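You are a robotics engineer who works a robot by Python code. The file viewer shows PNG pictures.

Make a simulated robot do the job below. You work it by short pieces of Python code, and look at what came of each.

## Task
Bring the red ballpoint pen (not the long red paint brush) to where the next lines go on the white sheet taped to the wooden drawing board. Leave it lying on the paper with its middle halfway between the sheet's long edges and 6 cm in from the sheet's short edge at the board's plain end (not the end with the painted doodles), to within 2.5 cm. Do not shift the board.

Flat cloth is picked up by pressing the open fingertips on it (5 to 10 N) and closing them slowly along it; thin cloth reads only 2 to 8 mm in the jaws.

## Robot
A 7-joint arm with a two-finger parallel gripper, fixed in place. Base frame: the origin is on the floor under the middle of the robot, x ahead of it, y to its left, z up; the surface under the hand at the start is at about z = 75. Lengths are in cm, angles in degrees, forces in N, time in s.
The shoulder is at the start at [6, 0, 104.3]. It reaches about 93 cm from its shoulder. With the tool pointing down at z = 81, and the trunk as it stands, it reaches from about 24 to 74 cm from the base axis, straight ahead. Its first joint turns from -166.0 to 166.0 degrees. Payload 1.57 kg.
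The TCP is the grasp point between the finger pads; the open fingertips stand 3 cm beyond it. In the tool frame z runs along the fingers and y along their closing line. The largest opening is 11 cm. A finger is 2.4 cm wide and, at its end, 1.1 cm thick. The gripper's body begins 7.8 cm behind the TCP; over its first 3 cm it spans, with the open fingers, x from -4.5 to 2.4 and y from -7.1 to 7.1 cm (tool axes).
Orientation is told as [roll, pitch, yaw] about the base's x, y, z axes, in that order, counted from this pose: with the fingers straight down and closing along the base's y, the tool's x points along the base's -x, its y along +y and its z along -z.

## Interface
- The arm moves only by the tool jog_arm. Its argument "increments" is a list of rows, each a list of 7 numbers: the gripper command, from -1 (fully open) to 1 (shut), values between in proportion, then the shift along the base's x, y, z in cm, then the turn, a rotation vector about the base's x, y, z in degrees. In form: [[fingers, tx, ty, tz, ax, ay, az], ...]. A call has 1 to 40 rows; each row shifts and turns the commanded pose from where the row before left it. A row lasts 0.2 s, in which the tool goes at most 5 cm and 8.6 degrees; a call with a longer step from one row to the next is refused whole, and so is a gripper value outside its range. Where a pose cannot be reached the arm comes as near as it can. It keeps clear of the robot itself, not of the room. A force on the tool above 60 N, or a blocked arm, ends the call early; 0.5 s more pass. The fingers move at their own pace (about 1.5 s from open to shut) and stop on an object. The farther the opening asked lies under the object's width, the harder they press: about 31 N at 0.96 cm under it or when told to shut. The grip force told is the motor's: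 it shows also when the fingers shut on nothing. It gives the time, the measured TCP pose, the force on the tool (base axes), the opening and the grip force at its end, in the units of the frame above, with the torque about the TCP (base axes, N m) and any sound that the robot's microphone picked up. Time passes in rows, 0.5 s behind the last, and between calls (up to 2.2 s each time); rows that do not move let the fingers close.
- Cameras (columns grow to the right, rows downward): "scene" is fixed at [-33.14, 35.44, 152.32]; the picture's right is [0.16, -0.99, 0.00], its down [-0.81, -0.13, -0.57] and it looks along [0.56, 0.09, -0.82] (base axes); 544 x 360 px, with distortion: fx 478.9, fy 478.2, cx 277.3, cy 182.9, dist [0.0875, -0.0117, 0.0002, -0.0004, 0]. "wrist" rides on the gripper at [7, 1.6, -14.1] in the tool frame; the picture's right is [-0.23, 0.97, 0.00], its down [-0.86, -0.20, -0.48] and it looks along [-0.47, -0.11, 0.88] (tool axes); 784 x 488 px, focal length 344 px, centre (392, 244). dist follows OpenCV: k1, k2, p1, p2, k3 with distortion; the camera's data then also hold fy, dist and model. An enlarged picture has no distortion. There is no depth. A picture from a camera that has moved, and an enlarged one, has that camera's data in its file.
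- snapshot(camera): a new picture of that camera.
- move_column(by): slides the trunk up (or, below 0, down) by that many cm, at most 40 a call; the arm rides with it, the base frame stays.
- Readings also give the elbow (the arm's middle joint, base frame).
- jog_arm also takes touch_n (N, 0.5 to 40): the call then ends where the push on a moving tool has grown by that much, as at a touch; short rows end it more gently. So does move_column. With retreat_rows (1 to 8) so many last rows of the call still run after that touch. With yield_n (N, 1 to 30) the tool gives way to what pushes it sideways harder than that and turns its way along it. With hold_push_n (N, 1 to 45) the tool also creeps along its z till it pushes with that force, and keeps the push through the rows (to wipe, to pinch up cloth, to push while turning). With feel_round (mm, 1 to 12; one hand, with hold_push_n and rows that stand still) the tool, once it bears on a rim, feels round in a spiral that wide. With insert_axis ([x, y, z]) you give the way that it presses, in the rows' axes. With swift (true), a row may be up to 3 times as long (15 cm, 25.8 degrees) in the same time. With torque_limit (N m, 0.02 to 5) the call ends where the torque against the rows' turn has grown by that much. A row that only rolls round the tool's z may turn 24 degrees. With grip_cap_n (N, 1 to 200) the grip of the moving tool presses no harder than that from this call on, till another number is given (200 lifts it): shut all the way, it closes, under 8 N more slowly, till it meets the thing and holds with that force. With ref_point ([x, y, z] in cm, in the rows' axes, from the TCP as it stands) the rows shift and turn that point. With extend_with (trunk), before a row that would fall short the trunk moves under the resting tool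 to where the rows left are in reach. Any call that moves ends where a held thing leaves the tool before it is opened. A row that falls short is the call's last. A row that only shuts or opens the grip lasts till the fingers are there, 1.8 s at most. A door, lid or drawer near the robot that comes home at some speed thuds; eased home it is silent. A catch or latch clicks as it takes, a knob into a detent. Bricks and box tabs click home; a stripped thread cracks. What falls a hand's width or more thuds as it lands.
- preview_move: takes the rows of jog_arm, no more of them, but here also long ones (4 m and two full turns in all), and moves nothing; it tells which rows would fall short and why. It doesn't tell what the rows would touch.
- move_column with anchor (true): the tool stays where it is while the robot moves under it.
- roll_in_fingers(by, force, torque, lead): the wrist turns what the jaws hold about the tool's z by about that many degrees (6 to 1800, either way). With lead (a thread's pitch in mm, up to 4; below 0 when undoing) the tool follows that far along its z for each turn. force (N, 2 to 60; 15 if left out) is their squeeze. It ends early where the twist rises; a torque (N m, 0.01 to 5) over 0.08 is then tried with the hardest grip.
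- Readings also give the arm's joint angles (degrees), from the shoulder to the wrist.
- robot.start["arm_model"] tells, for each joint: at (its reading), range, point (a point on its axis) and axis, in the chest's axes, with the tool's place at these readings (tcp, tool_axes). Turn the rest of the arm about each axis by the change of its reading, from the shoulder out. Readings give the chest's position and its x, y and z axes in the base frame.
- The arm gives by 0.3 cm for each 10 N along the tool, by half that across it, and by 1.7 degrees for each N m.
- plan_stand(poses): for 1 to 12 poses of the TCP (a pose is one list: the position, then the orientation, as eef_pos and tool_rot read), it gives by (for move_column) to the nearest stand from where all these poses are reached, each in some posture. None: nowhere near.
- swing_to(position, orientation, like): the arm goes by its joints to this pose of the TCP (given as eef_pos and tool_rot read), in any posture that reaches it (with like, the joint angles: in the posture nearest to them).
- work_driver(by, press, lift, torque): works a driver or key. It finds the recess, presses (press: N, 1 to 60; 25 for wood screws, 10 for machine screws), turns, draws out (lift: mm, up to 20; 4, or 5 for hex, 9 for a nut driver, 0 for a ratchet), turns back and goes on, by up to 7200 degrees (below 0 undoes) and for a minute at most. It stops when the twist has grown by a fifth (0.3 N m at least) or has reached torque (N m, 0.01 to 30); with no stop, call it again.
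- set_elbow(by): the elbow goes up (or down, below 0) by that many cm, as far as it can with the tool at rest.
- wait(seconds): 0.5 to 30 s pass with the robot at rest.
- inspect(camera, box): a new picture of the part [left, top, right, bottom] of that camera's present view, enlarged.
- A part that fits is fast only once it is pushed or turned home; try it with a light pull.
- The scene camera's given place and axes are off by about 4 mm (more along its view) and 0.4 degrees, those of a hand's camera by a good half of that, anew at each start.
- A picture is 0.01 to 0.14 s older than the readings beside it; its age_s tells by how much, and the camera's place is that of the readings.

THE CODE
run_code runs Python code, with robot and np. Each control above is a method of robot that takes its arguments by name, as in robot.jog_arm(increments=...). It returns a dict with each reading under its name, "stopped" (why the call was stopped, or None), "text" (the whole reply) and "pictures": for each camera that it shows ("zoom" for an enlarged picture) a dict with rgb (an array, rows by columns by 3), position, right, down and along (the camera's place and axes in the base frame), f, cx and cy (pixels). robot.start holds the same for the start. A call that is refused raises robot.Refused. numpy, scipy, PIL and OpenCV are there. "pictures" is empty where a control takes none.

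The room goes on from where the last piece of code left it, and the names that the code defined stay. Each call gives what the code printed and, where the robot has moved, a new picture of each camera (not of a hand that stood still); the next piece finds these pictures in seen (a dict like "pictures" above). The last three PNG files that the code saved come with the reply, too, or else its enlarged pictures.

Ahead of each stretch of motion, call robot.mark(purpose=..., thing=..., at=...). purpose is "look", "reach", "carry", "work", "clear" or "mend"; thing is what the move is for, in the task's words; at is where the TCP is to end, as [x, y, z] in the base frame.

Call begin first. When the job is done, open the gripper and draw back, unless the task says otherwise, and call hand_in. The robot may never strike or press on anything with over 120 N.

Request:
begin()

```text
The code runs in /workdir/runs/start0.
clock: 0.0
eef_pos: [22.53, 32.91, 104.26]
tool_rot: [0.0, 0.0, 0.0]
force: [0.4, 0.7, 0.9]
torque: [0.01, 0.05, -0.02]
finger_gap: 10.97
gripper_force: 0.0
joint angles: [-63.4, -16.3, 19.6, 102.2, 0.0, 74.6, 63.4]
elbow: [6.16, 0.26, 134.57]
trunk travel left (down, up): [-45.0, 14.0]
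chest position: [-0.0, 0.02, 104.35]
chest axes: [[1.0, 0.0, 0.0], [0.0, 1.0, -0.0001], [0.0, 0.0001, 1.0]]
at 0 s; pictures: scene, wrist
```

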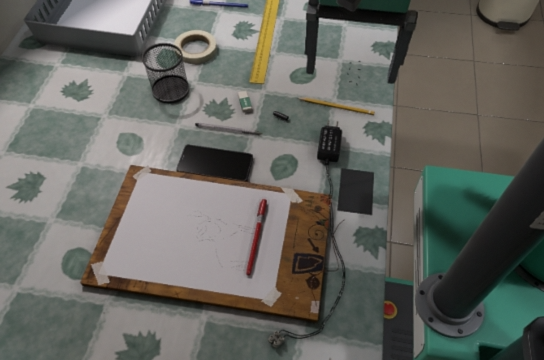

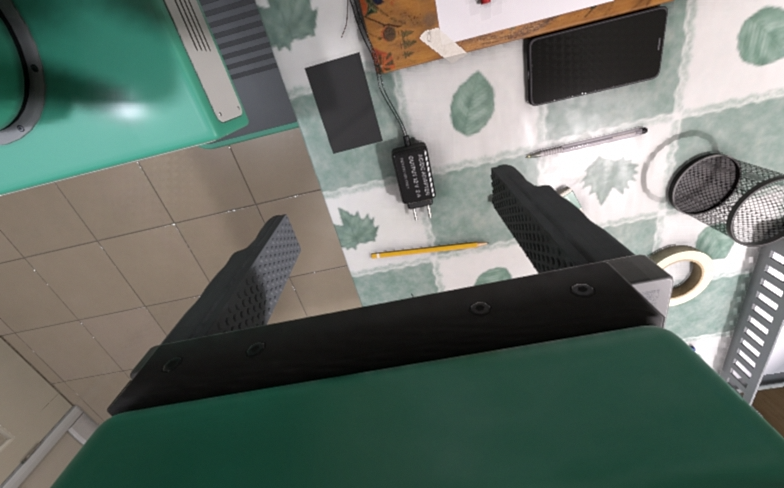

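```python
import numpy as np, cv2
from PIL import Image
print({k:v for k,v in robot.start.items() if k not in('pictures',)})
for c,p in robot.start['pictures'].items():
    print(c,{k:v for k,v in p.items() if k!='rgb'})
def save(p,name,s=1):
    im=Image.fromarray(p['rgb'])
    if s!=1: im=im.resize((int(im.width*s),int(im.height*s)),Image.LANCZOS)
    im.save(name)
r=robot.inspect(camera='scene',box=[60,130,380,350])
z1=r['pictures']['zoom']; print({k:v for k,v in z1.items() if k!='rgb'}, z1['rgb'].shape)
save(z1,'z1.png')
r=robot.inspect(camera='scene',box=[210,185,310,295])
z2=r['pictures']['zoom']; print({k:v for k,v in z2.items() if k!='rgb'}, z2['rgb'].shape)
save(z2,'z2.png')
save(robot.start['pictures']['scene'],'s0.png',2.5)
```

```text
{'stopped': None, 'text': 'clock: 0.0\neef_pos: [22.53, 32.91, 104.26]\ntool_rot: [0.0, 0.0, 0.0]\nforce: [0.4, 0.7, 0.9]\ntorque: [0.01, 0.05, -0.02]\nfinger_gap: 10.97\ngripper_force: 0.0\njoint angles: [-63.4, -16.3, 19.6, 102.2, 0.0, 74.6, 63.4]\nelbow: [6.16, 0.26, 134.57]\ntrunk travel left (down, up): [-45.0, 14.0]\nchest position: [-0.0, 0.02, 104.35]\nchest axes: [[1.0, 0.0, 0.0], [0.0, 1.0, -0.0001], [0.0, 0.0001, 1.0]]', 'clock': 0.0, 'eef_pos': [22.53, 32.91, 104.26], 'tool_rot': [0.0, 0.0, 0.0], 'force': [0.4, 0.7, 0.9], 'torque': [0.01, 0.05, -0.02], 'finger_gap': 10.97, 'gripper_force': 0.0, 'joint angles': [-63.4, -16.3, 19.6, 102.2, 0.0, 74.6, 63.4], 'elbow': [6.16, 0.26, 134.57], 'trunk travel left (down, up)': [-45.0, 14.0], 'chest position': [-0.0, 0.02, 104.35], 'chest axes': [[1.0, 0.0, 0.0], [0.0, 1.0, -0.0001], [0.0, 0.0001, 1.0]], 'arm_model': {'at': [-63.43, -16.33, 19.57, 102.21, 0.01, 74.56, 63.42], 'range': [[-164.0, 164.0], [-84.0, 118.0], [-26.0, 95.0], [2.0, 147.0], [-84.0, 84.0], [-115.0, 115.0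], [-172.0, 172.0]], 'point': [[6.0, -0.01, -16.4], [6.0, -0.01, 0.01], [4.04, -3.95, 15.02], [6.09, 0.15, 30.42], [19.16, 26.29, 26.2], [22.49, 32.95, 24.14], [22.49, 32.95, 17.14]], 'axis': [[0.0, 0.0001, -1.0], [-0.8944, 0.4473, 0.0001], [-0.8944, 0.4473, 0.0001], [-0.8944, 0.4473, 0.0001], [-0.1192, -0.2381, -0.9639], [-0.8943, 0.4474, 0.0], [-0.0001, -0.0001, -1.0]], 'slides': [False, False, False, False, False, False, False], 'tcp': [22.49, 32.95, -0.16], 'tool_axes': [[-1.0, 0.0, 0.0001], [0.0, 1.0, -0.0001], [-0.0001, -0.0001, -1.0]]}}
scene {'position': array([-33.14,  35.44, 152.32]), 'right': array([ 0.1636, -0.9865,  0.    ]), 'down': array([-0.8125, -0.1347, -0.5672]), 'along': array([ 0.5596,  0.0928, -0.8236]), 'f': 478.9, 'cx': 277.3, 'cy': 182.9, 'fy': 478.2, 'dist': array([ 0.0875, -0.0117,  0.0002, -0.0004,  0.    ]), 'model': 'radial', 'age_s': 0.015}
wrist {'position': array([ 15.29,  34.67, 118.21]), 'right': array([2.281e-01, 9.736e-01, 3.000e-04]), 'down': array([ 0.8541, -0.2003,  0.4799]), 'along': array([ 0.4674, -0.1092, -0.8773]), 'f': 344.3, 'cx': 392.0, 'cy': 244.0, 'age_s': 0.046}
{'position': array([-33.14,  35.44, 152.32]), 'right': array([ 0.1636, -0.9865,  0.    ]), 'down': array([-0.8125, -0.1347, -0.5672]), 'along': array([ 0.5596,  0.0928, -0.8236]), 'f': 786.4, 'cx': 363.2, 'cy': 86.7, 'age_s': 0.015} (358, 544, 3)
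{'position': array([-33.14,  35.44, 152.32]), 'right': array([ 0.1636, -0.9865,  0.    ]), 'down': array([-0.8125, -0.1347, -0.5672]), 'along': array([ 0.5596,  0.0928, -0.8236]), 'f': 1566.4, 'cx': 328.3, 'cy': -7.0, 'age_s': 0.015} (358, 544, 3)
at 0 s; pictures: z1.png, z2.png, s0.png
```

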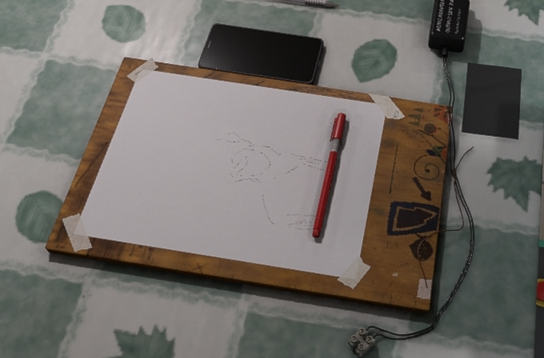

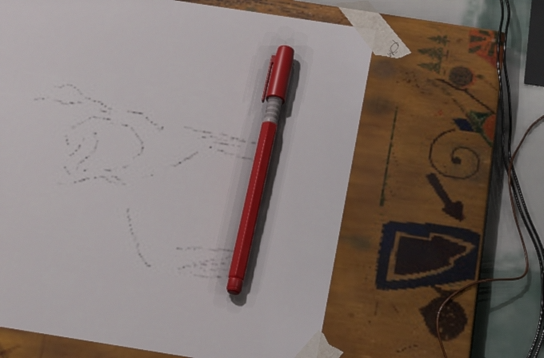

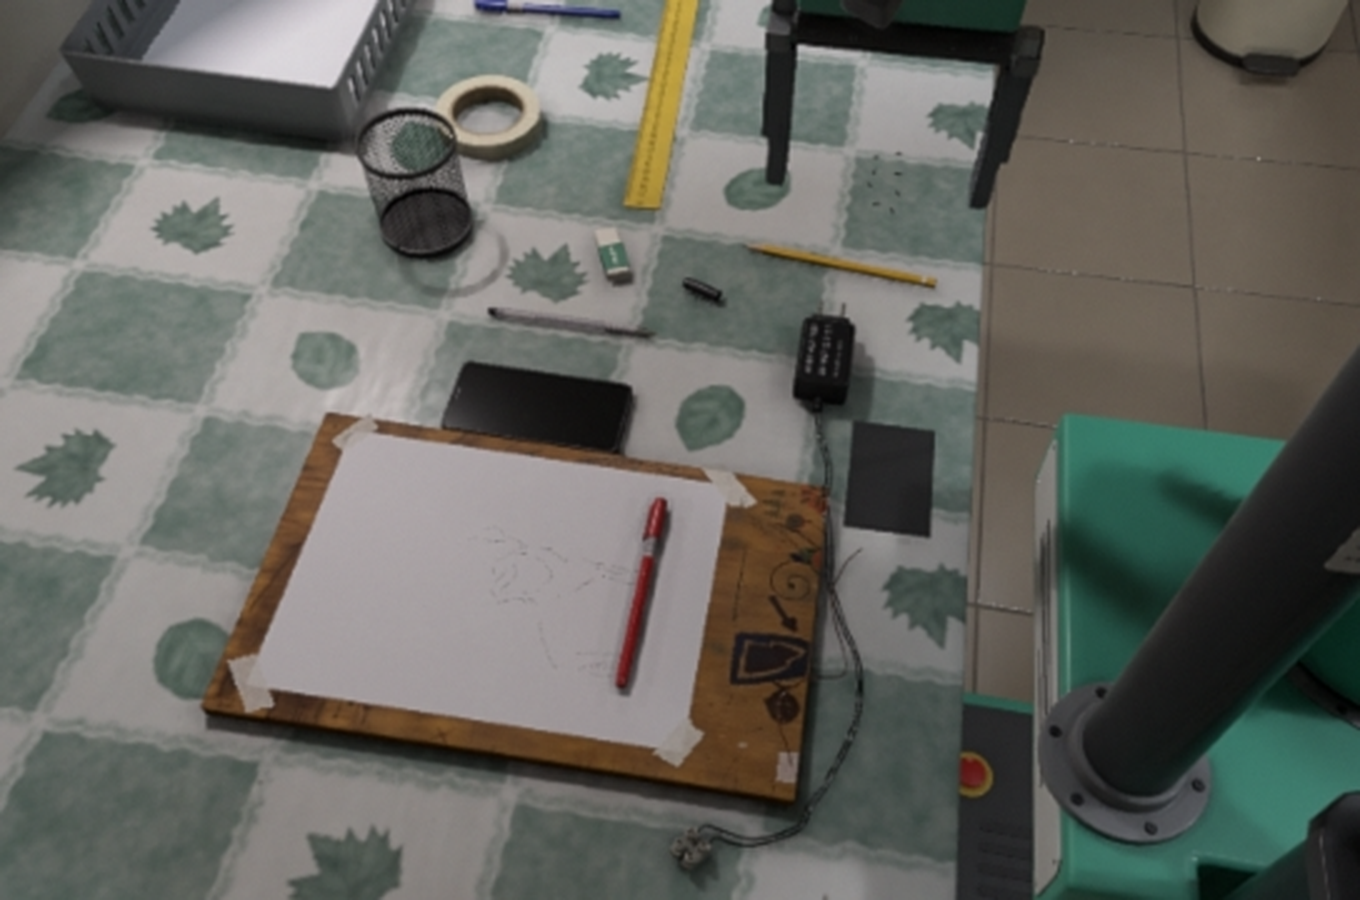

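```python
def ray(p,u,v):
    if 'dist' in p and p.get('dist') is not None:
        K=np.array([[p['f'],0,p['cx']],[0,p.get('fy',p['f']),p['cy']],[0,0,1.]])
        x,y=cv2.undistortPoints(np.array([[[u,v]]],float),K,np.array(p['dist'],float))[0,0]
    else:
        x=(u-p['cx'])/p['f'];y=(v-p['cy'])/p['f']
    d=np.array(p['right'])*x+np.array(p['down'])*y+np.array(p['along'])
    return np.array(p['position'],float),d/np.linalg.norm(d)
def onz(p,u,v,z):
    o,d=ray(p,u,v); return o+d*(z-o[2])/d[2]
def tri(*obs):
    A=np.zeros((3,3));b=np.zeros(3);R=[]
    for p,u,v in obs:
        o,d=ray(p,u,v);M=np.eye(3)-np.outer(d,d);A+=M;b+=M@o;R.append((o,M))
    x=np.linalg.solve(A,b)
    return x,[round(float(np.linalg.norm(M@(x-o))),2) for o,M in R]
def proj(p,X):
    d=np.array(X,float)-p['position']
    z=d@p['along'];return np.array([p['cx']+p['f']*(d@p['right'])/z,p['cy']+p['f']*(d@p['down'])/z])
np.set_printoptions(precision=2,suppress=True)
w1=robot.inspect(camera='wrist',box=[350,0,560,130])['pictures']['zoom']
print({k:v for k,v in w1.items() if k!='rgb'}, w1['rgb'].shape)
save(w1,'w1.png')
z3=robot.inspect(camera='scene',box=[240,170,340,236])['pictures']['zoom']
save(z3,'z3.png',2)
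z4=robot.inspect(camera='scene',box=[70,150,310,320])['pictures']['zoom']
save(z4,'z4.png',2)
```

```text
{'position': array([ 15.29,  34.67, 118.21]), 'right': array([0.23, 0.97, 0.  ]), 'down': array([ 0.85, -0.2 ,  0.48]), 'along': array([ 0.47, -0.11, -0.88]), 'f': 1285.4, 'cx': 156.8, 'cy': 910.9, 'age_s': 0.046} (488, 784, 3)
at 0 s; pictures: w1.png, z3.png, z4.png
```

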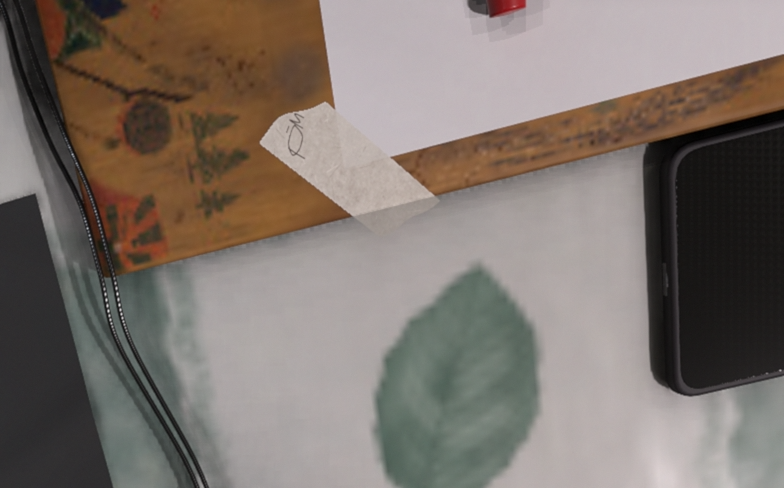

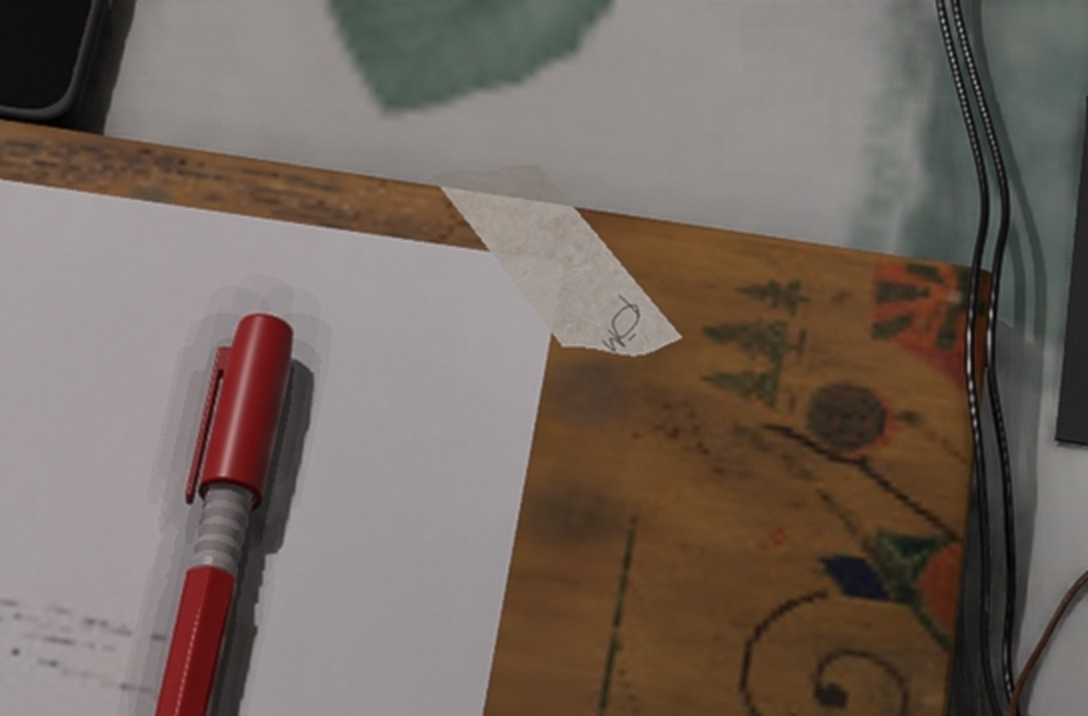

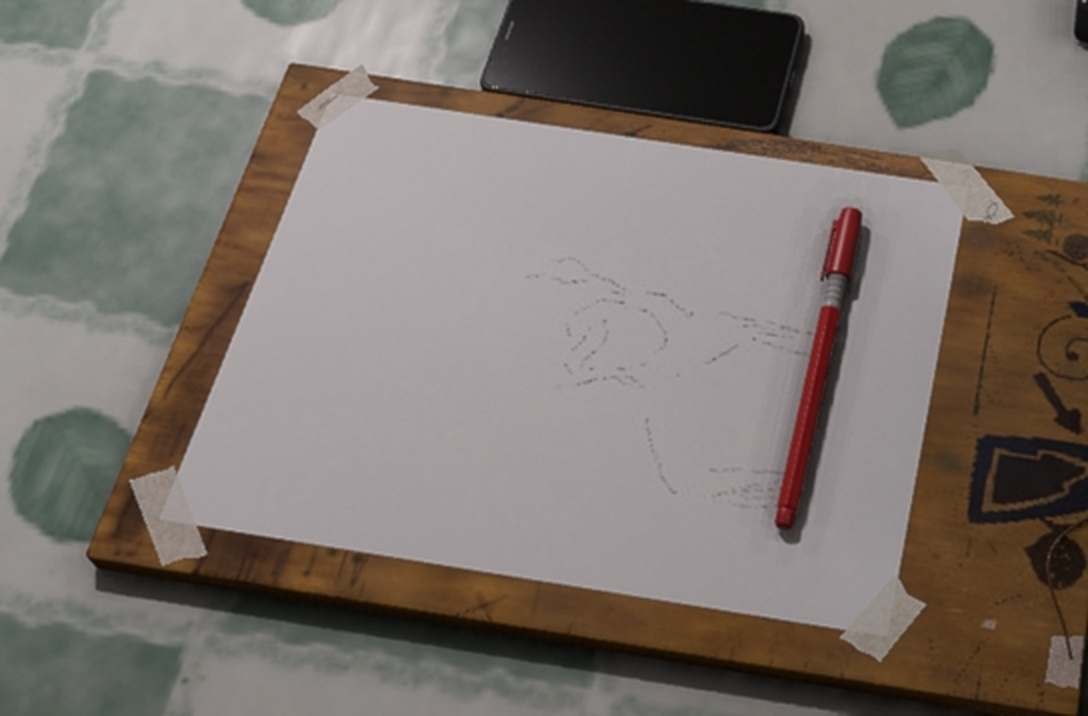

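```python
h=lambda u,v:((u+.5)/2-.5,(v+.5)/2-.5)
print(tri((z3,*h(682,338)),(w1,260,142)))
print(tri((z3,*h(846,416)),(w1,146,124)))
print(tri((z3,*h(489,252)),(w1,391,156)))
print(tri((z3,*h(552,334)),(w1,334,108)))
print(tri((z3,*h(442,187)),(w1,439,200)))
print('cap',tri((z3,*h(267,322)),(w1,508,12)))
S=robot.start['pictures']['scene'];W=robot.start['pictures']['wrist']
print('leaf tip',tri((z3,*h(388,112)),(w1,479,262)))
for z in (76,76.5,77,77.5):
    C=[onz(z4,*h(*c),z) for c in [(337,93),(966,187),(893,636),(161,518)]]
    print(z,np.array(C),[round(np.linalg.norm(C[i]-C[(i+1)%4]),2) for i in range(4)])
    a=onz(z4,*h(852,211),z+.5);b=onz(z4,*h(784,526),z+.5);print(a,b,(a+b)/2,np.linalg.norm(a-b))
```

```text
(array([14.43, 38.18, 77.45]), [0.4, 0.4])
(array([13.3 , 35.25, 77.57]), [0.4, 0.4])
(array([15.6 , 41.66, 77.41]), [0.45, 0.45])
(array([14.13, 40.33, 77.43]), [0.45, 0.45])
(array([16.96, 42.78, 77.16]), [0.37, 0.37])
cap (array([13.12, 45.03, 78.02]), [0.51, 0.51])
leaf tip (array([18.86, 43.96, 76.41]), [0.47, 0.47])
76 [[16.99 70.58 76.  ]
 [16.61 41.01 76.  ]
 [-4.61 40.73 76.  ]
 [-4.56 70.8  76.  ]] [np.float64(29.57), np.float64(21.22), np.float64(30.07), np.float64(21.56)]
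[14.2  45.77 76.5 ] [-0.99 45.78 76.5 ] [ 6.61 45.77 76.5 ] 15.191073368538488
76.5 [[16.67 70.35 76.5 ]
 [16.29 40.97 76.5 ]
 [-4.79 40.7  76.5 ]
 [-4.75 70.56 76.5 ]] [np.float64(29.38), np.float64(21.08), np.float64(29.87), np.float64(21.42)]
[13.89 45.7  77.  ] [-1.2  45.71 77.  ] [ 6.35 45.7  77.  ] 15.090894831420712
77 [[16.34 70.12 77.  ]
 [15.96 40.93 77.  ]
 [-4.98 40.66 77.  ]
 [-4.94 70.33 77.  ]] [np.float64(29.19), np.float64(20.94), np.float64(29.67), np.float64(21.27)]
[13.58 45.63 77.5 ] [-1.41 45.64 77.5 ] [ 6.08 45.64 77.5 ] 14.99071629430295
77.5 [[16.01 69.89 77.5 ]
 [15.63 40.9  77.5 ]
 [-5.17 40.63 77.5 ]
 [-5.12 70.1  77.5 ]] [np.float64(28.99), np.float64(20.8), np.float64(29.47), np.float64(21.13)]
[13.27 45.56 78.  ] [-1.62 45.57 78.  ] [ 5.82 45.57 78.  ] 14.890537757185177
at 0 s; pictures: none, as the robot has not moved
```

```python
def prof(n):
    t=np.linspace(0,1,n+1); return t*t*(3-2*t)
def rows_to(p0,p1,g0,g1,n,rot=(0,0,0)):
    s=prof(n);d=np.diff(s);D=np.array(p1,float)-np.array(p0,float)
    return [[float(g0+(g1-g0)*min(1,(i+1)/max(1,n*0.7))),*map(float,D*d[i]),*map(float,np.array(rot)*d[i])] for i in range(n)]
cur=np.array(robot.start['eef_pos'])
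tgt=np.array([6.3,45.7,86.0])
rows=rows_to(cur,tgt,-1,0.27,11)
pv=robot.preview_move(increments=rows+[[0.27,0,0,-6.5,0,0,0],[1,0,0,5,0,0,0],[1,-.4,18.8,0,0,0,0],[1,0,0,-5,0,0,0],[0,0,0,15,0,0,0]])
print(pv['text'])
```

```text
every row is in reach
at 0 s; pictures: scene, wrist
```

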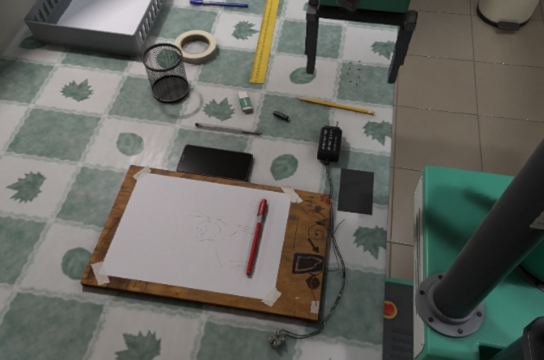

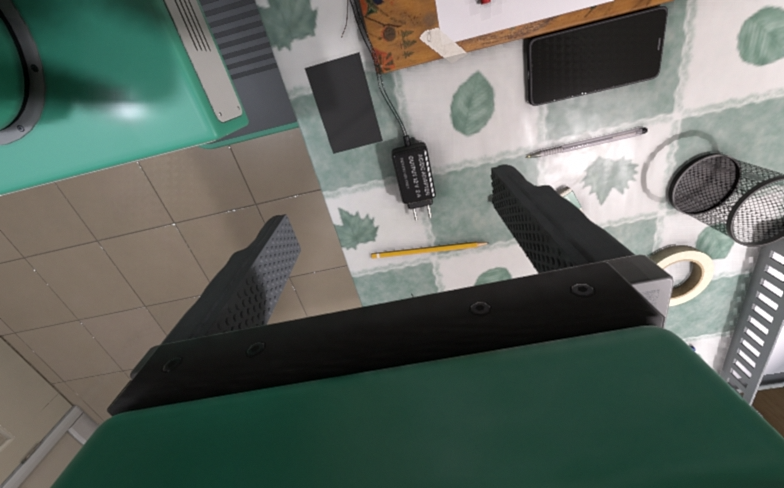

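```python
robot.mark(purpose='reach',thing='red ballpoint pen',at=[6.3,45.7,79.7])
r=robot.jog_arm(increments=rows)
print(r['text'])
```

```text
clock: 2.8
eef_pos: [6.15, 45.88, 85.78]
tool_rot: [-0.2, 0.1, -0.2]
force: [-0.9, 1.2, -1.2]
torque: [0.01, -0.01, -0.01]
finger_gap: 4.06
gripper_force: 0.0
joint angles: [-89.6, 7.8, 28.9, 91.3, -0.2, 52.0, 90.0]
elbow: [5.97, 14.5, 130.32]
joints allow a turn about the tool's z of: [80.0, -260.0]
trunk travel left (down, up): [-45.0, 14.0]
chest position: [-0.0, 0.02, 104.35]
chest axes: [[1.0, 0.0, 0.0], [0.0, 1.0, -0.0001], [0.0, 0.0001, 1.0]]
at 3 s; pictures: scene, wrist
```

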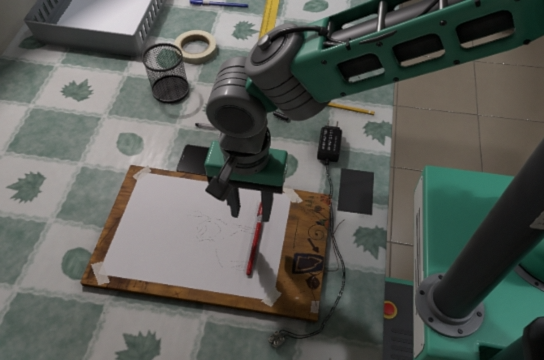

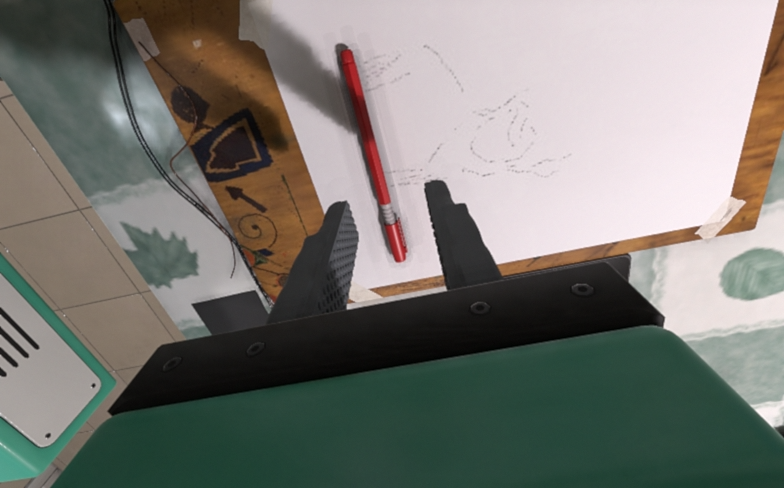

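```python
W2=seen['wrist'];print({k:v for k,v in W2.items() if k!='rgb'})
w2=robot.inspect(camera='wrist',box=[200,20,580,290])['pictures']['zoom']
save(w2,'w2.png',1.5)
w3=robot.inspect(camera='wrist',box=[180,170,420,320])['pictures']['zoom']
save(w3,'w3.png')
w4=robot.inspect(camera='wrist',box=[600,140,784,260])['pictures']['zoom']
save(w4,'w4.png')
```

```text
{'position': array([ -0.77,  47.5 , 100.05]), 'right': array([ 0.23,  0.97, -0.  ]), 'down': array([ 0.85, -0.2 ,  0.48]), 'along': array([ 0.47, -0.11, -0.88]), 'f': 344.3, 'cx': 392.0, 'cy': 244.0, 'age_s': 0.025}
at 3 s; pictures: w2.png, w3.png, w4.png
```

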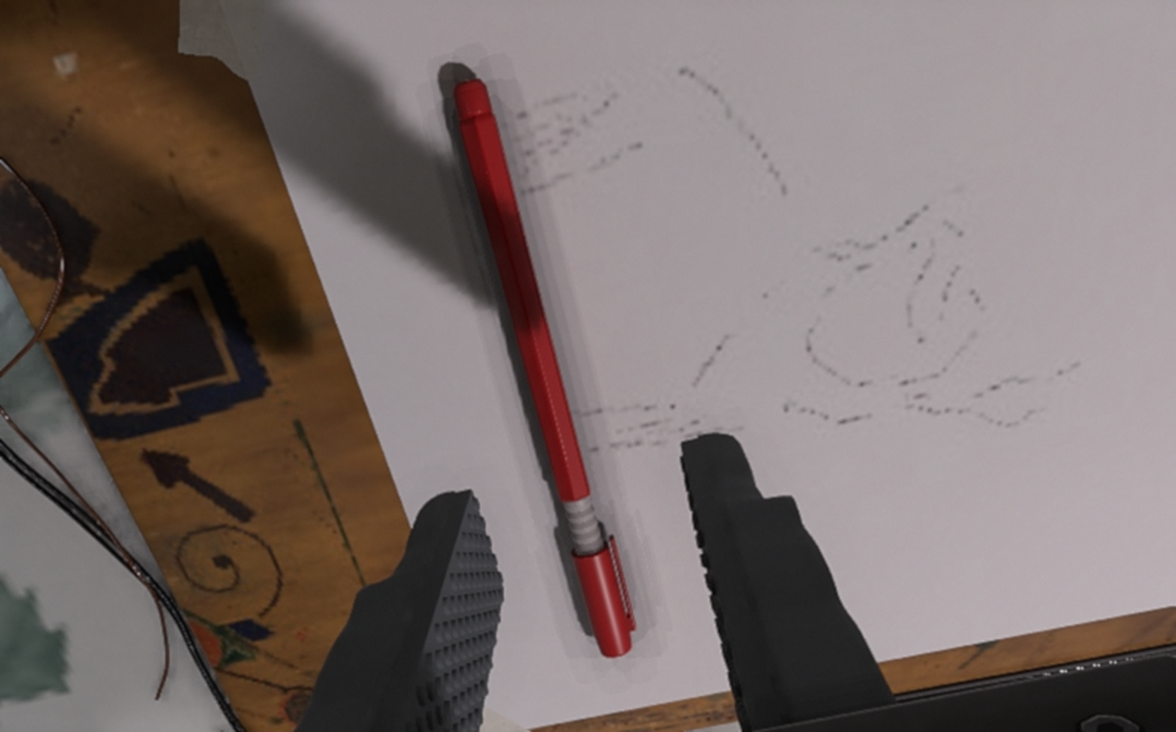

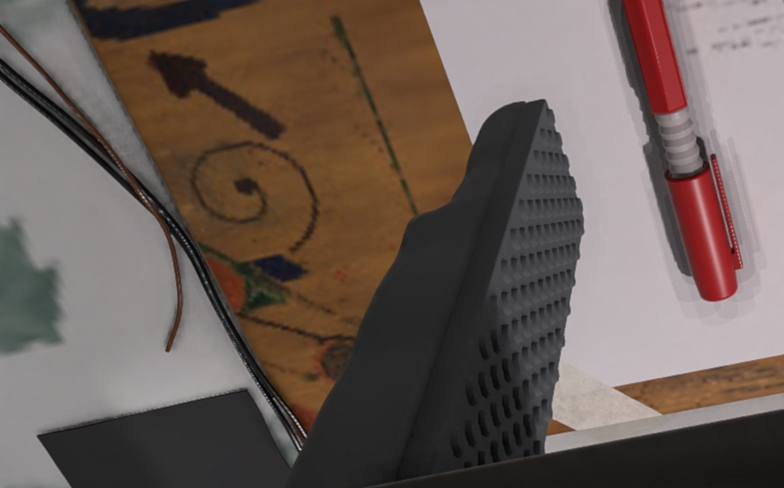

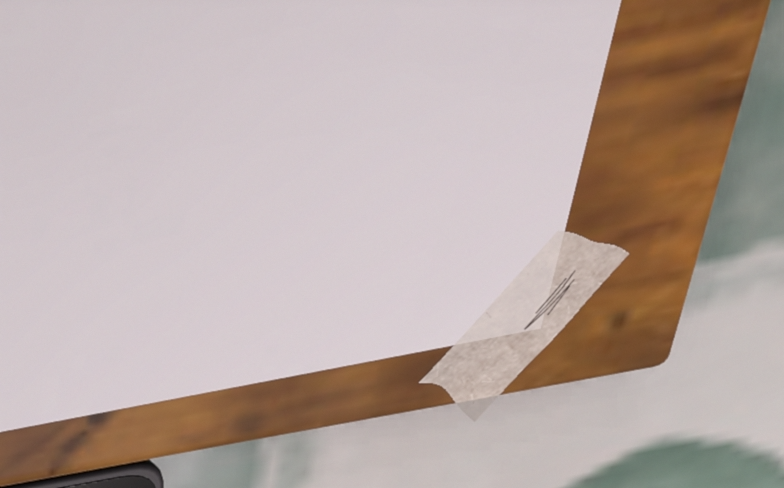

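```python
g=lambda u,v:((u+.5)/1.5-.5,(v+.5)/1.5-.5)
print('ww tape/paper',tri((w3,611,387),(w1,391,156)))
print('ww cap',tri((w3,718,296),(w1,508,12)))
print('ww ball',tri((w3,338,358),(w1,146,124)))
print('ws tape/paper',tri((w3,611,387),(z3,*h(489,252))))
print('ws spiral',tri((w3,246,186),(z3,*h(829,692))))
print('ws line',tri((w2,*g(684,71)),(z4,*h(674,492))))
print('ws corner',tri((w4,541,328),(z4,*h(337,93))))
print('ws tapetip',tri((w4,629,253),(z4,*h(298,112))))
print('ws barrel top',tri((w3,671,112),(z3,*h(211,568))))
print('ws tail',tri((w2,*g(470,82)),(z4,*h(784,523))))
for z in (76,76.5,77,77.5):
    a=onz(w2,*g(617,652),z+.55);b=onz(w2,*g(470,82),z+.45)
    c=onz(w4,541,328,z); e1=onz(w2,*g(248,81),z);e2=onz(w2,*g(410,525),z)
    print(z,a,b,(a+b)/2,round(np.linalg.norm(a-b),2),'corner',c,'edge',e1,e2, 'len',round(c[1]-e2[1],2), onz(w4,621,0,z))
```

```text
ww tape/paper (array([15.55, 41.38, 76.3 ]), [0.01, 0.01])
ww cap (array([13.01, 44.77, 77.07]), [0.03, 0.03])
ww ball (array([13.18, 34.8 , 76.17]), [0.08, 0.08])
ws tape/paper (array([14.46, 41.95, 78.58]), [0.39, 0.39])
ws spiral (array([ 7.56, 35.37, 78.  ]), [0.22, 0.22])
ws line (array([-0.93, 49.73, 78.24]), [0.4, 0.4])
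ws corner (array([17.52, 71.24, 74.4 ]), [0.44, 0.44])
ws tapetip (array([16.24, 72.72, 74.28]), [0.44, 0.44])
ws barrel top (array([ 6.76, 45.24, 80.85]), [0.07, 0.07])
ws tail (array([-1.73, 45.31, 78.79]), [0.21, 0.21])
76 [13.29 44.78 76.55] [-1.73 44.86 76.45] [ 5.78 44.82 76.5 ] 15.02 corner [15.87 69.58 76.  ] edge [-2.93 39.96 76.  ] [ 8.22 39.99 76.  ] len 29.59 [ 9.67 69.58 76.  ]
76.5 [12.99 44.83 77.05] [-1.71 44.92 76.95] [ 5.64 44.88 77.  ] 14.7 corner [15.53 69.12 76.5 ] edge [-2.88 40.12 76.5 ] [ 8.03 40.15 76.5 ] len 28.98 [ 9.45 69.12 76.5 ]
77 [12.69 44.89 77.55] [-1.69 44.97 77.45] [ 5.5  44.93 77.5 ] 14.38 corner [15.18 68.66 77.  ] edge [-2.84 40.28 77.  ] [ 7.85 40.3  77.  ] len 28.36 [ 9.23 68.66 77.  ]
77.5 [12.39 44.95 78.05] [-1.67 45.03 77.95] [ 5.36 44.99 78.  ] 14.06 corner [14.83 68.21 77.5 ] edge [-2.79 40.43 77.5 ] [ 7.66 40.46 77.5 ] len 27.75 [ 9.02 68.2  77.5 ]
at 3 s; pictures: none, as the robot has not moved
```

```python
for z in (82.78,83.0):
    L=onz(w2,*g(470,490),z);R=onz(w2,*g(683,443),z);print(L,R,(L+R)/2,R[1]-L[1])
r=robot.snapshot(camera='wrist');print(r['text']);print(r['pictures']['wrist']['position'])
z5=robot.inspect(camera='scene',box=[205,165,305,231])['pictures']['zoom']
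save(z5,'z5.png',2)
for X in [(6.15,45.88-2.03,82.78),(6.15,45.88+2.03,82.78)]:
    print(proj(z5,X)*2, proj(w2,X)*1.5)
```

```text
[ 5.25 43.5  82.78] [ 5.27 47.77 82.78] [ 5.26 45.64 82.78] 4.267381727200458
[ 5.17 43.55 83.  ] [ 5.2  47.77 83.  ] [ 5.18 45.66 83.  ] 4.213020176535487
taken
[ -0.77  47.5  100.05]
[663.64 608.61] [499.49 526.93]
[405.31 571.32] [698.15 482.94]
at 3 s; pictures: z5.png
```

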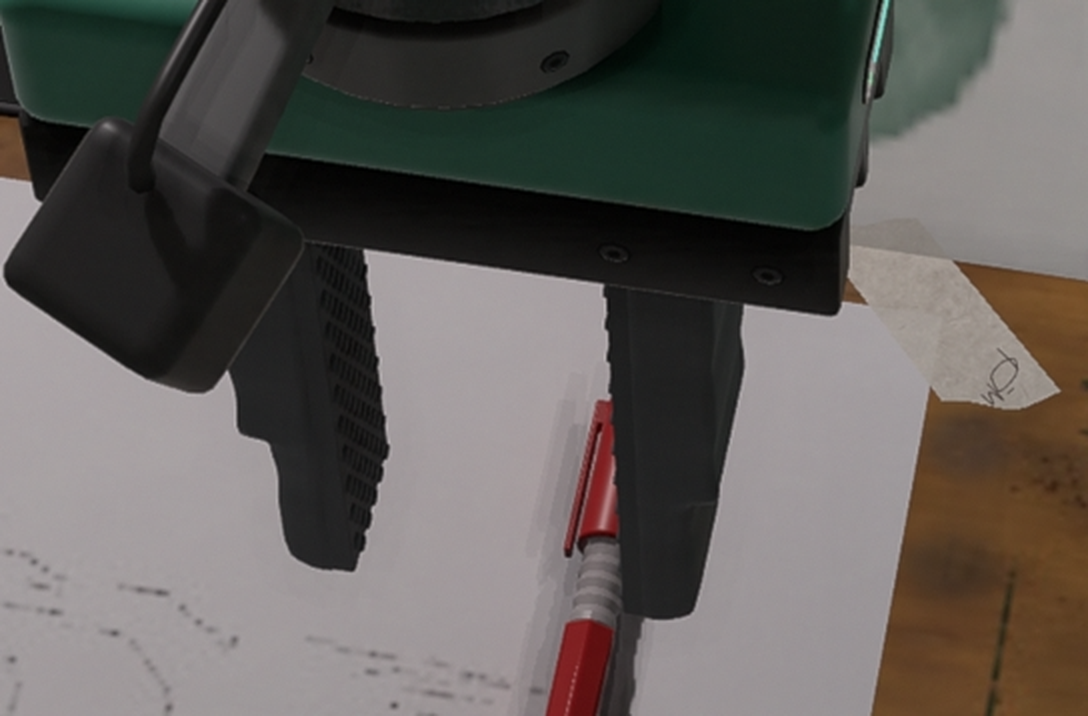

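```python
robot.mark(purpose='reach',thing='red ballpoint pen',at=[6.0,45.05,79.3])
G=0.27
cur=np.array([6.2,45.8,85.9])
rows=rows_to(cur,[6.0,45.05,80.3],G,G,5)
r=robot.jog_arm(increments=rows)
print(r['text'])
cur=np.array(r['eef_pos'])
dz=79.25-cur[2]; n=max(3,int(np.ceil(-dz/0.14)))
dy=float(np.clip(45.05-cur[1],-.4,.4))
rows=[[G,0,dy/3 if i<3 else 0,dz/n,0,0,0] for i in range(n)]
r=robot.jog_arm(increments=rows,touch_n=3)
print(r['text'])
```

```text
clock: 4.2
eef_pos: [5.95, 44.91, 80.11]
tool_rot: [-0.2, 0.1, -0.2]
force: [0.2, -0.6, 0.4]
torque: [-0.02, -0.01, 0.0]
finger_gap: 4.06
gripper_force: 0.1
joint angles: [-89.8, 11.0, 32.4, 92.3, -0.2, 44.4, 90.1]
elbow: [6.06, 16.21, 128.57]
joints allow a turn about the tool's z of: [80.0, -260.0]
trunk travel left (down, up): [-45.0, 14.0]
chest position: [-0.0, 0.02, 104.35]
chest axes: [[1.0, 0.0, 0.0], [0.0, 1.0, -0.0001], [0.0, 0.0001, 1.0]]
clock: 6.0
eef_pos: [6.16, 45.21, 79.41]
tool_rot: [-0.2, 0.1, -0.2]
force: [0.5, 0.0, -1.1]
torque: [0.01, 0.04, -0.02]
finger_gap: 4.06
gripper_force: 0.2
joint angles: [-89.7, 12.3, 32.7, 91.5, -0.2, 43.7, 90.0]
elbow: [6.19, 16.92, 128.25]
joints allow a turn about the tool's z of: [80.0, -260.0]
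trunk travel left (down, up): [-45.0, 14.0]
chest position: [-0.0, 0.03, 104.35]
chest axes: [[1.0, 0.0, 0.0], [0.0, 1.0, -0.0002], [0.0, 0.0002, 1.0]]
at 6 s; pictures: scene, wrist
```

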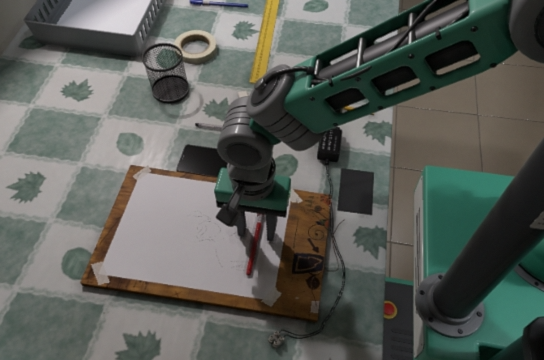

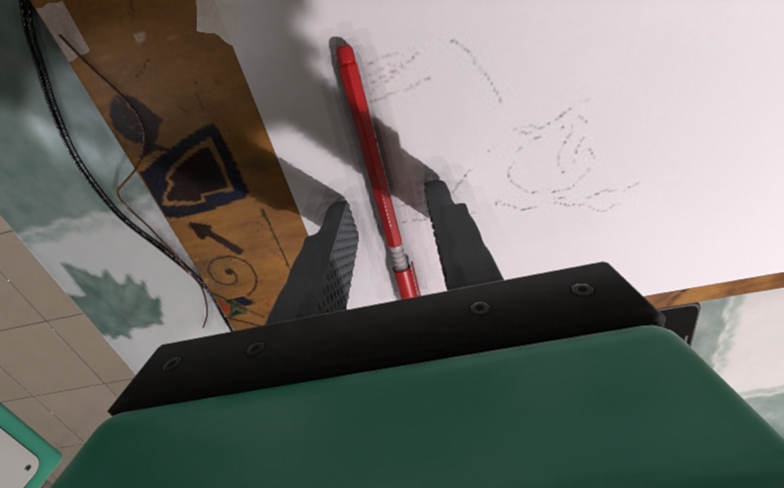

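```python
W3=seen['wrist']
w5=robot.inspect(camera='wrist',box=[290,130,490,255])['pictures']['zoom'];save(w5,'w5.png')
z6=robot.inspect(camera='scene',box=[225,212,295,258])['pictures']['zoom'];save(z6,'z6.png',2)
# dense match of paper features between the two wrist views
def warp(p,z,xs,ys):
    X,Y=np.meshgrid(xs,ys,indexing='ij');D=np.stack([X,Y,np.full_like(X,z)],-1)-p['position']
    zz=D@p['along'];u=p['cx']+p['f']*(D@p['right'])/zz;v=p['cy']+p['f']*(D@p['down'])/zz
    gr=cv2.cvtColor(p['rgb'],cv2.COLOR_RGB2GRAY).astype(np.float32)
    im=cv2.remap(gr,(u-.5).astype(np.float32),(v-.5).astype(np.float32),cv2.INTER_LINEAR)
    return cv2.GaussianBlur(im,(0,0),1)-cv2.GaussianBlur(im,(0,0),6)
xs=np.arange(2,8,.04);ys=np.arange(49.5,56,.04)
for z in np.arange(75.4,77,.1):
    a=warp(W2,z,xs,ys);b=warp(W3,z,xs,ys);print(round(z,1),round(float(np.corrcoef(a.ravel(),b.ravel())[0,1]),3))
```

```text
75.4 0.138
75.5 0.203
75.6 0.277
75.7 0.359
75.8 0.442
75.9 0.521
76.0 0.595
76.1 0.663
76.2 0.72
76.3 0.751
76.4 0.729
76.5 0.686
76.6 0.644
76.7 0.588
76.8 0.514
76.9 0.428
at 6 s; pictures: w5.png, z6.png
```

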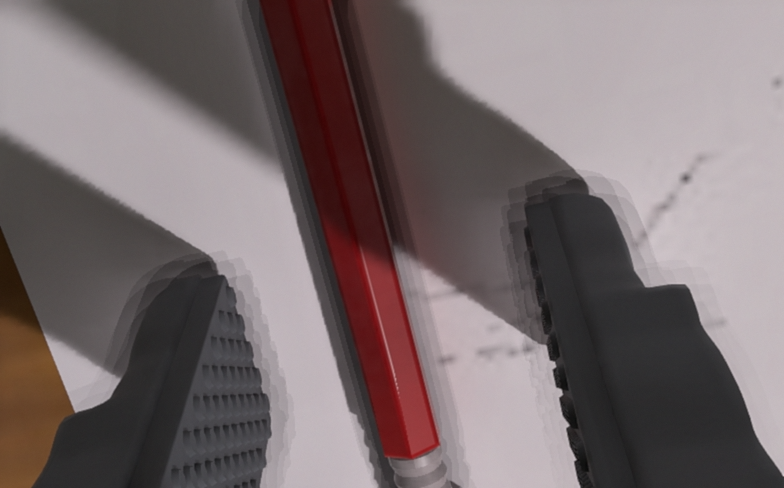

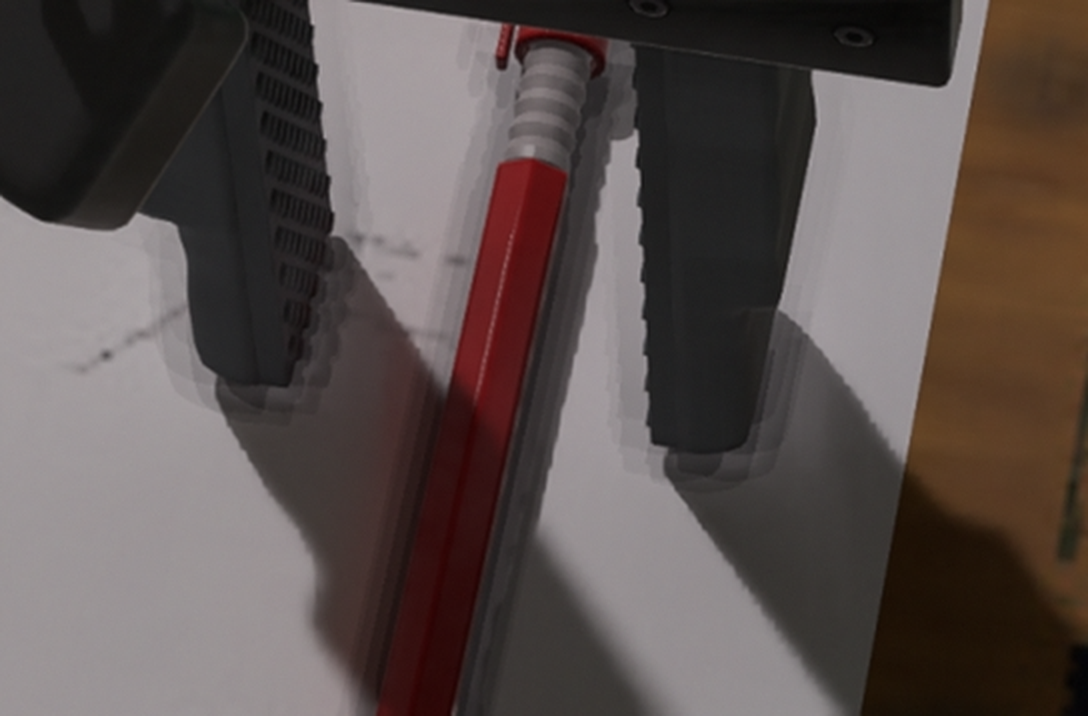

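```python
robot.mark(purpose='reach',thing='red ballpoint pen',at=[6.16,45.2,79.4])
r=robot.jog_arm(increments=[[1,0,0,0,0,0,0]],grip_cap_n=14)
print(r['text'])
```

```text
clock: 8.4
eef_pos: [6.15, 45.27, 79.35]
tool_rot: [-0.3, 0.1, -0.2]
force: [0.5, 0.3, -0.3]
mean force: [0.06, 0.0, 0.08]
torque: [0.02, -0.04, -0.03]
finger_gap: 0.84
gripper_force: 18.5
joint angles: [-89.7, 12.4, 32.7, 91.3, -0.2, 43.8, 90.1]
elbow: [5.97, 16.95, 127.91]
joints allow a turn about the tool's z of: [80.0, -260.0]
trunk travel left (down, up): [-45.0, 14.0]
chest position: [-0.0, 0.03, 104.35]
chest axes: [[1.0, 0.0, 0.0], [0.0, 1.0, -0.0002], [0.0, 0.0002, 1.0]]
at 8 s; pictures: scene, wrist
```

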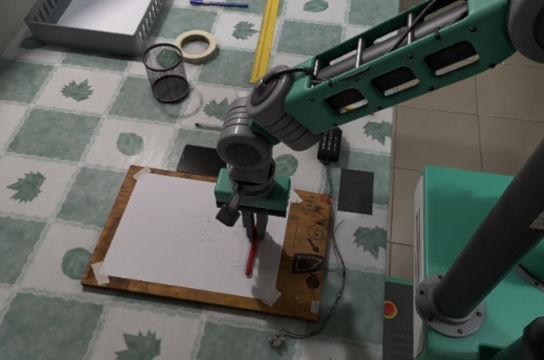

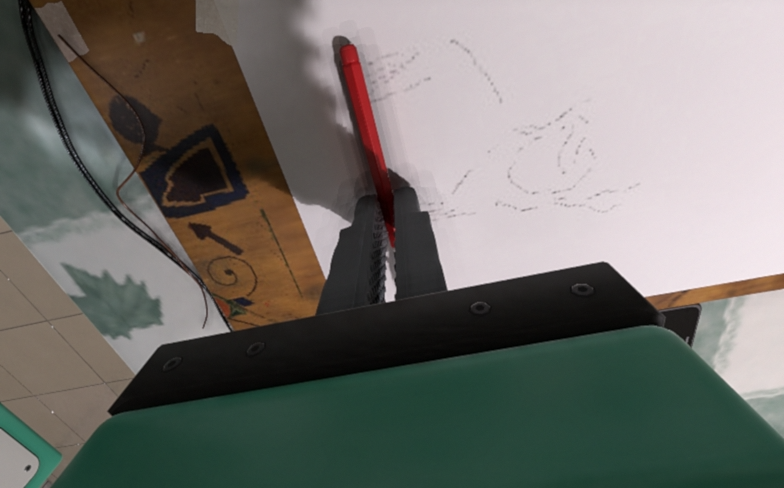

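```python
robot.mark(purpose='carry',thing='red ballpoint pen',at=[5.7,63.85,79.4])
p0=np.array(r['eef_pos']);p1=np.array([5.7,63.85,80.6])
n=14;t=np.linspace(0,1,n+1);s=t*t*(3-2*t)
# cubic Bezier: straight up off the paper, straight down onto it
c0=p0+[0,0,6.0];c1=p1+[0,0,5.0]
P=((1-s)**3)[:,None]*p0+(3*(1-s)**2*s)[:,None]*c0+(3*(1-s)*s*s)[:,None]*c1+(s**3)[:,None]*p1
rows=[[1,*map(float,d),0,0,0] for d in np.diff(P,axis=0)]
print(np.linalg.norm(np.diff(P,axis=0),axis=1).max())
r=robot.jog_arm(increments=rows)
print(r['text'])
```

```text
2.937937030508135
clock: 11.5
eef_pos: [5.56, 63.7, 80.75]
tool_rot: [-0.3, 0.1, -0.2]
force: [-1.2, -0.1, -1.0]
torque: [0.03, -0.02, -0.03]
finger_gap: 0.84
gripper_force: 19.1
joint angles: [-90.3, 53.2, 14.5, 45.5, -0.3, 67.1, 90.8]
elbow: [5.76, 28.38, 116.21]
joints allow a turn about the tool's z of: [80.0, -260.0]
trunk travel left (down, up): [-45.0, 14.0]
chest position: [-0.0, 0.03, 104.35]
chest axes: [[1.0, 0.0, 0.0], [0.0, 1.0, -0.0002], [0.0, 0.0002, 1.0]]
at 12 s; pictures: scene, wrist
```

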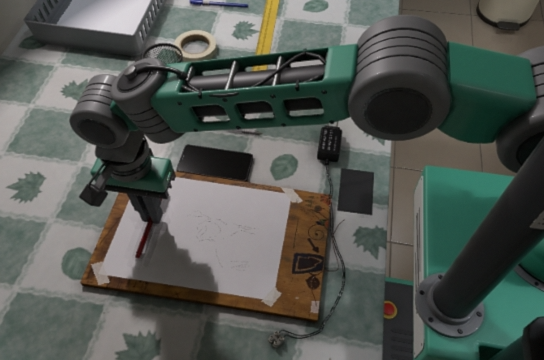

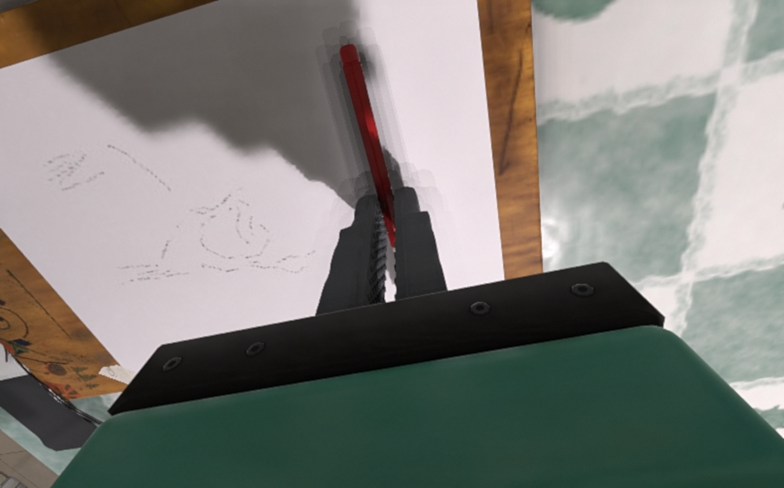

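```python
W4=seen['wrist']
for uv in [(478,0),(492,160),(503,277),(0,68),(218,0),(0,230),(100,346)]:
    print(uv,onz(W4,*uv,76.3))
print('tail',onz(W4,348,46,76.3+1.4+.45),'barrel',onz(W4,381,180,76.3+1.4+.45))
```

```text
(478, 0) [-2.72 69.74 76.3 ]
(492, 160) [ 4.59 69.65 76.3 ]
(503, 277) [12.41 69.62 76.3 ]
(0, 68) [-5.37 46.95 76.3 ]
(218, 0) [-5.4  58.49 76.3 ]
(0, 230) [ 2.04 40.27 76.3 ]
(100, 346) [11.82 40.21 76.3 ]
tail [-2.27 63.81 78.15] barrel [ 3.73 63.73 78.15]
at 12 s; pictures: none, as the robot has not moved
```

```python
robot.mark(purpose='carry',thing='red ballpoint pen',at=[5.6,63.7,79.35])
steps=[-.3,-.3,-.25,-.18,-.14,-.12,-.1]
r=robot.jog_arm(increments=[[1,0,0,d,0,0,0] for d in steps],touch_n=2.5)
print(r['text'])
```

```text
clock: 13.2
eef_pos: [5.55, 63.67, 79.38]
tool_rot: [-0.2, 0.1, -0.2]
force: [0.3, -0.6, 2.3]
torque: [-0.05, -0.01, 0.0]
finger_gap: 0.84
gripper_force: 18.5
joint angles: [-90.3, 54.1, 14.9, 45.4, -0.3, 65.8, 90.7]
elbow: [6.01, 28.56, 115.67]
joints allow a turn about the tool's z of: [80.0, -260.0]
trunk travel left (down, up): [-45.0, 14.0]
chest position: [-0.0, 0.02, 104.36]
chest axes: [[1.0, 0.0, 0.0], [0.0, 1.0, -0.0001], [0.0, 0.0001, 1.0]]
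at 13 s; pictures: scene, wrist
```

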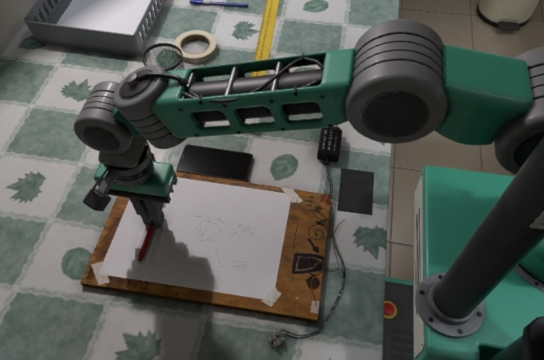

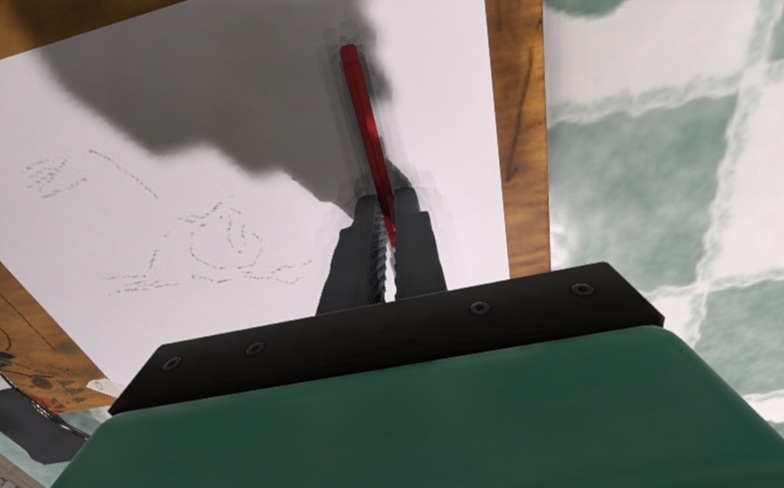

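```python
robot.mark(purpose='clear',thing='red ballpoint pen',at=[9.5,57.7,96.4])
r=robot.jog_arm(increments=[[0.4,0,0,0,0,0,0]])
print(r['finger_gap'],r['eef_pos'],r['force'])
assert r['finger_gap']>2
p0=np.array(r['eef_pos']);p1=p0+[4,-6,17]
n=9;t=np.linspace(0,1,n+1);s=t*t*(3-2*t);c=p0+[0,0,11]
P=((1-s)**2)[:,None]*p0+(2*(1-s)*s)[:,None]*c+(s*s)[:,None]*p1
gs=[0.4,0.2,-0.2,-0.6,-1,-1,-1,-1,-1]
r=robot.jog_arm(increments=[[gg,*map(float,d),0,0,0] for gg,d in zip(gs,np.diff(P,axis=0))])
print(r['text'])
z7=robot.inspect(camera='scene',box=[70,150,310,320])['pictures']['zoom'];save(z7,'z7.png',2)
```

```text
3.28 [5.66, 63.65, 79.28] [0.1, -1.9, 1.4]
clock: 16.5
eef_pos: [9.67, 57.68, 96.36]
tool_rot: [0.1, 0.1, -0.2]
force: [-0.6, -0.1, -0.2]
torque: [0.0, -0.01, 0.03]
finger_gap: 10.93
gripper_force: 0.1
joint angles: [-86.3, 28.7, 15.4, 61.1, -0.4, 74.7, 86.9]
elbow: [7.66, 20.85, 126.88]
joints allow a turn about the tool's z of: [80.0, -250.0]
trunk travel left (down, up): [-45.0, 14.0]
chest position: [-0.01, 0.04, 104.35]
chest axes: [[1.0, 0.0, 0.0001], [0.0, 1.0, -0.0003], [-0.0001, 0.0003, 1.0]]
at 17 s; pictures: scene, wrist, z7.png
```

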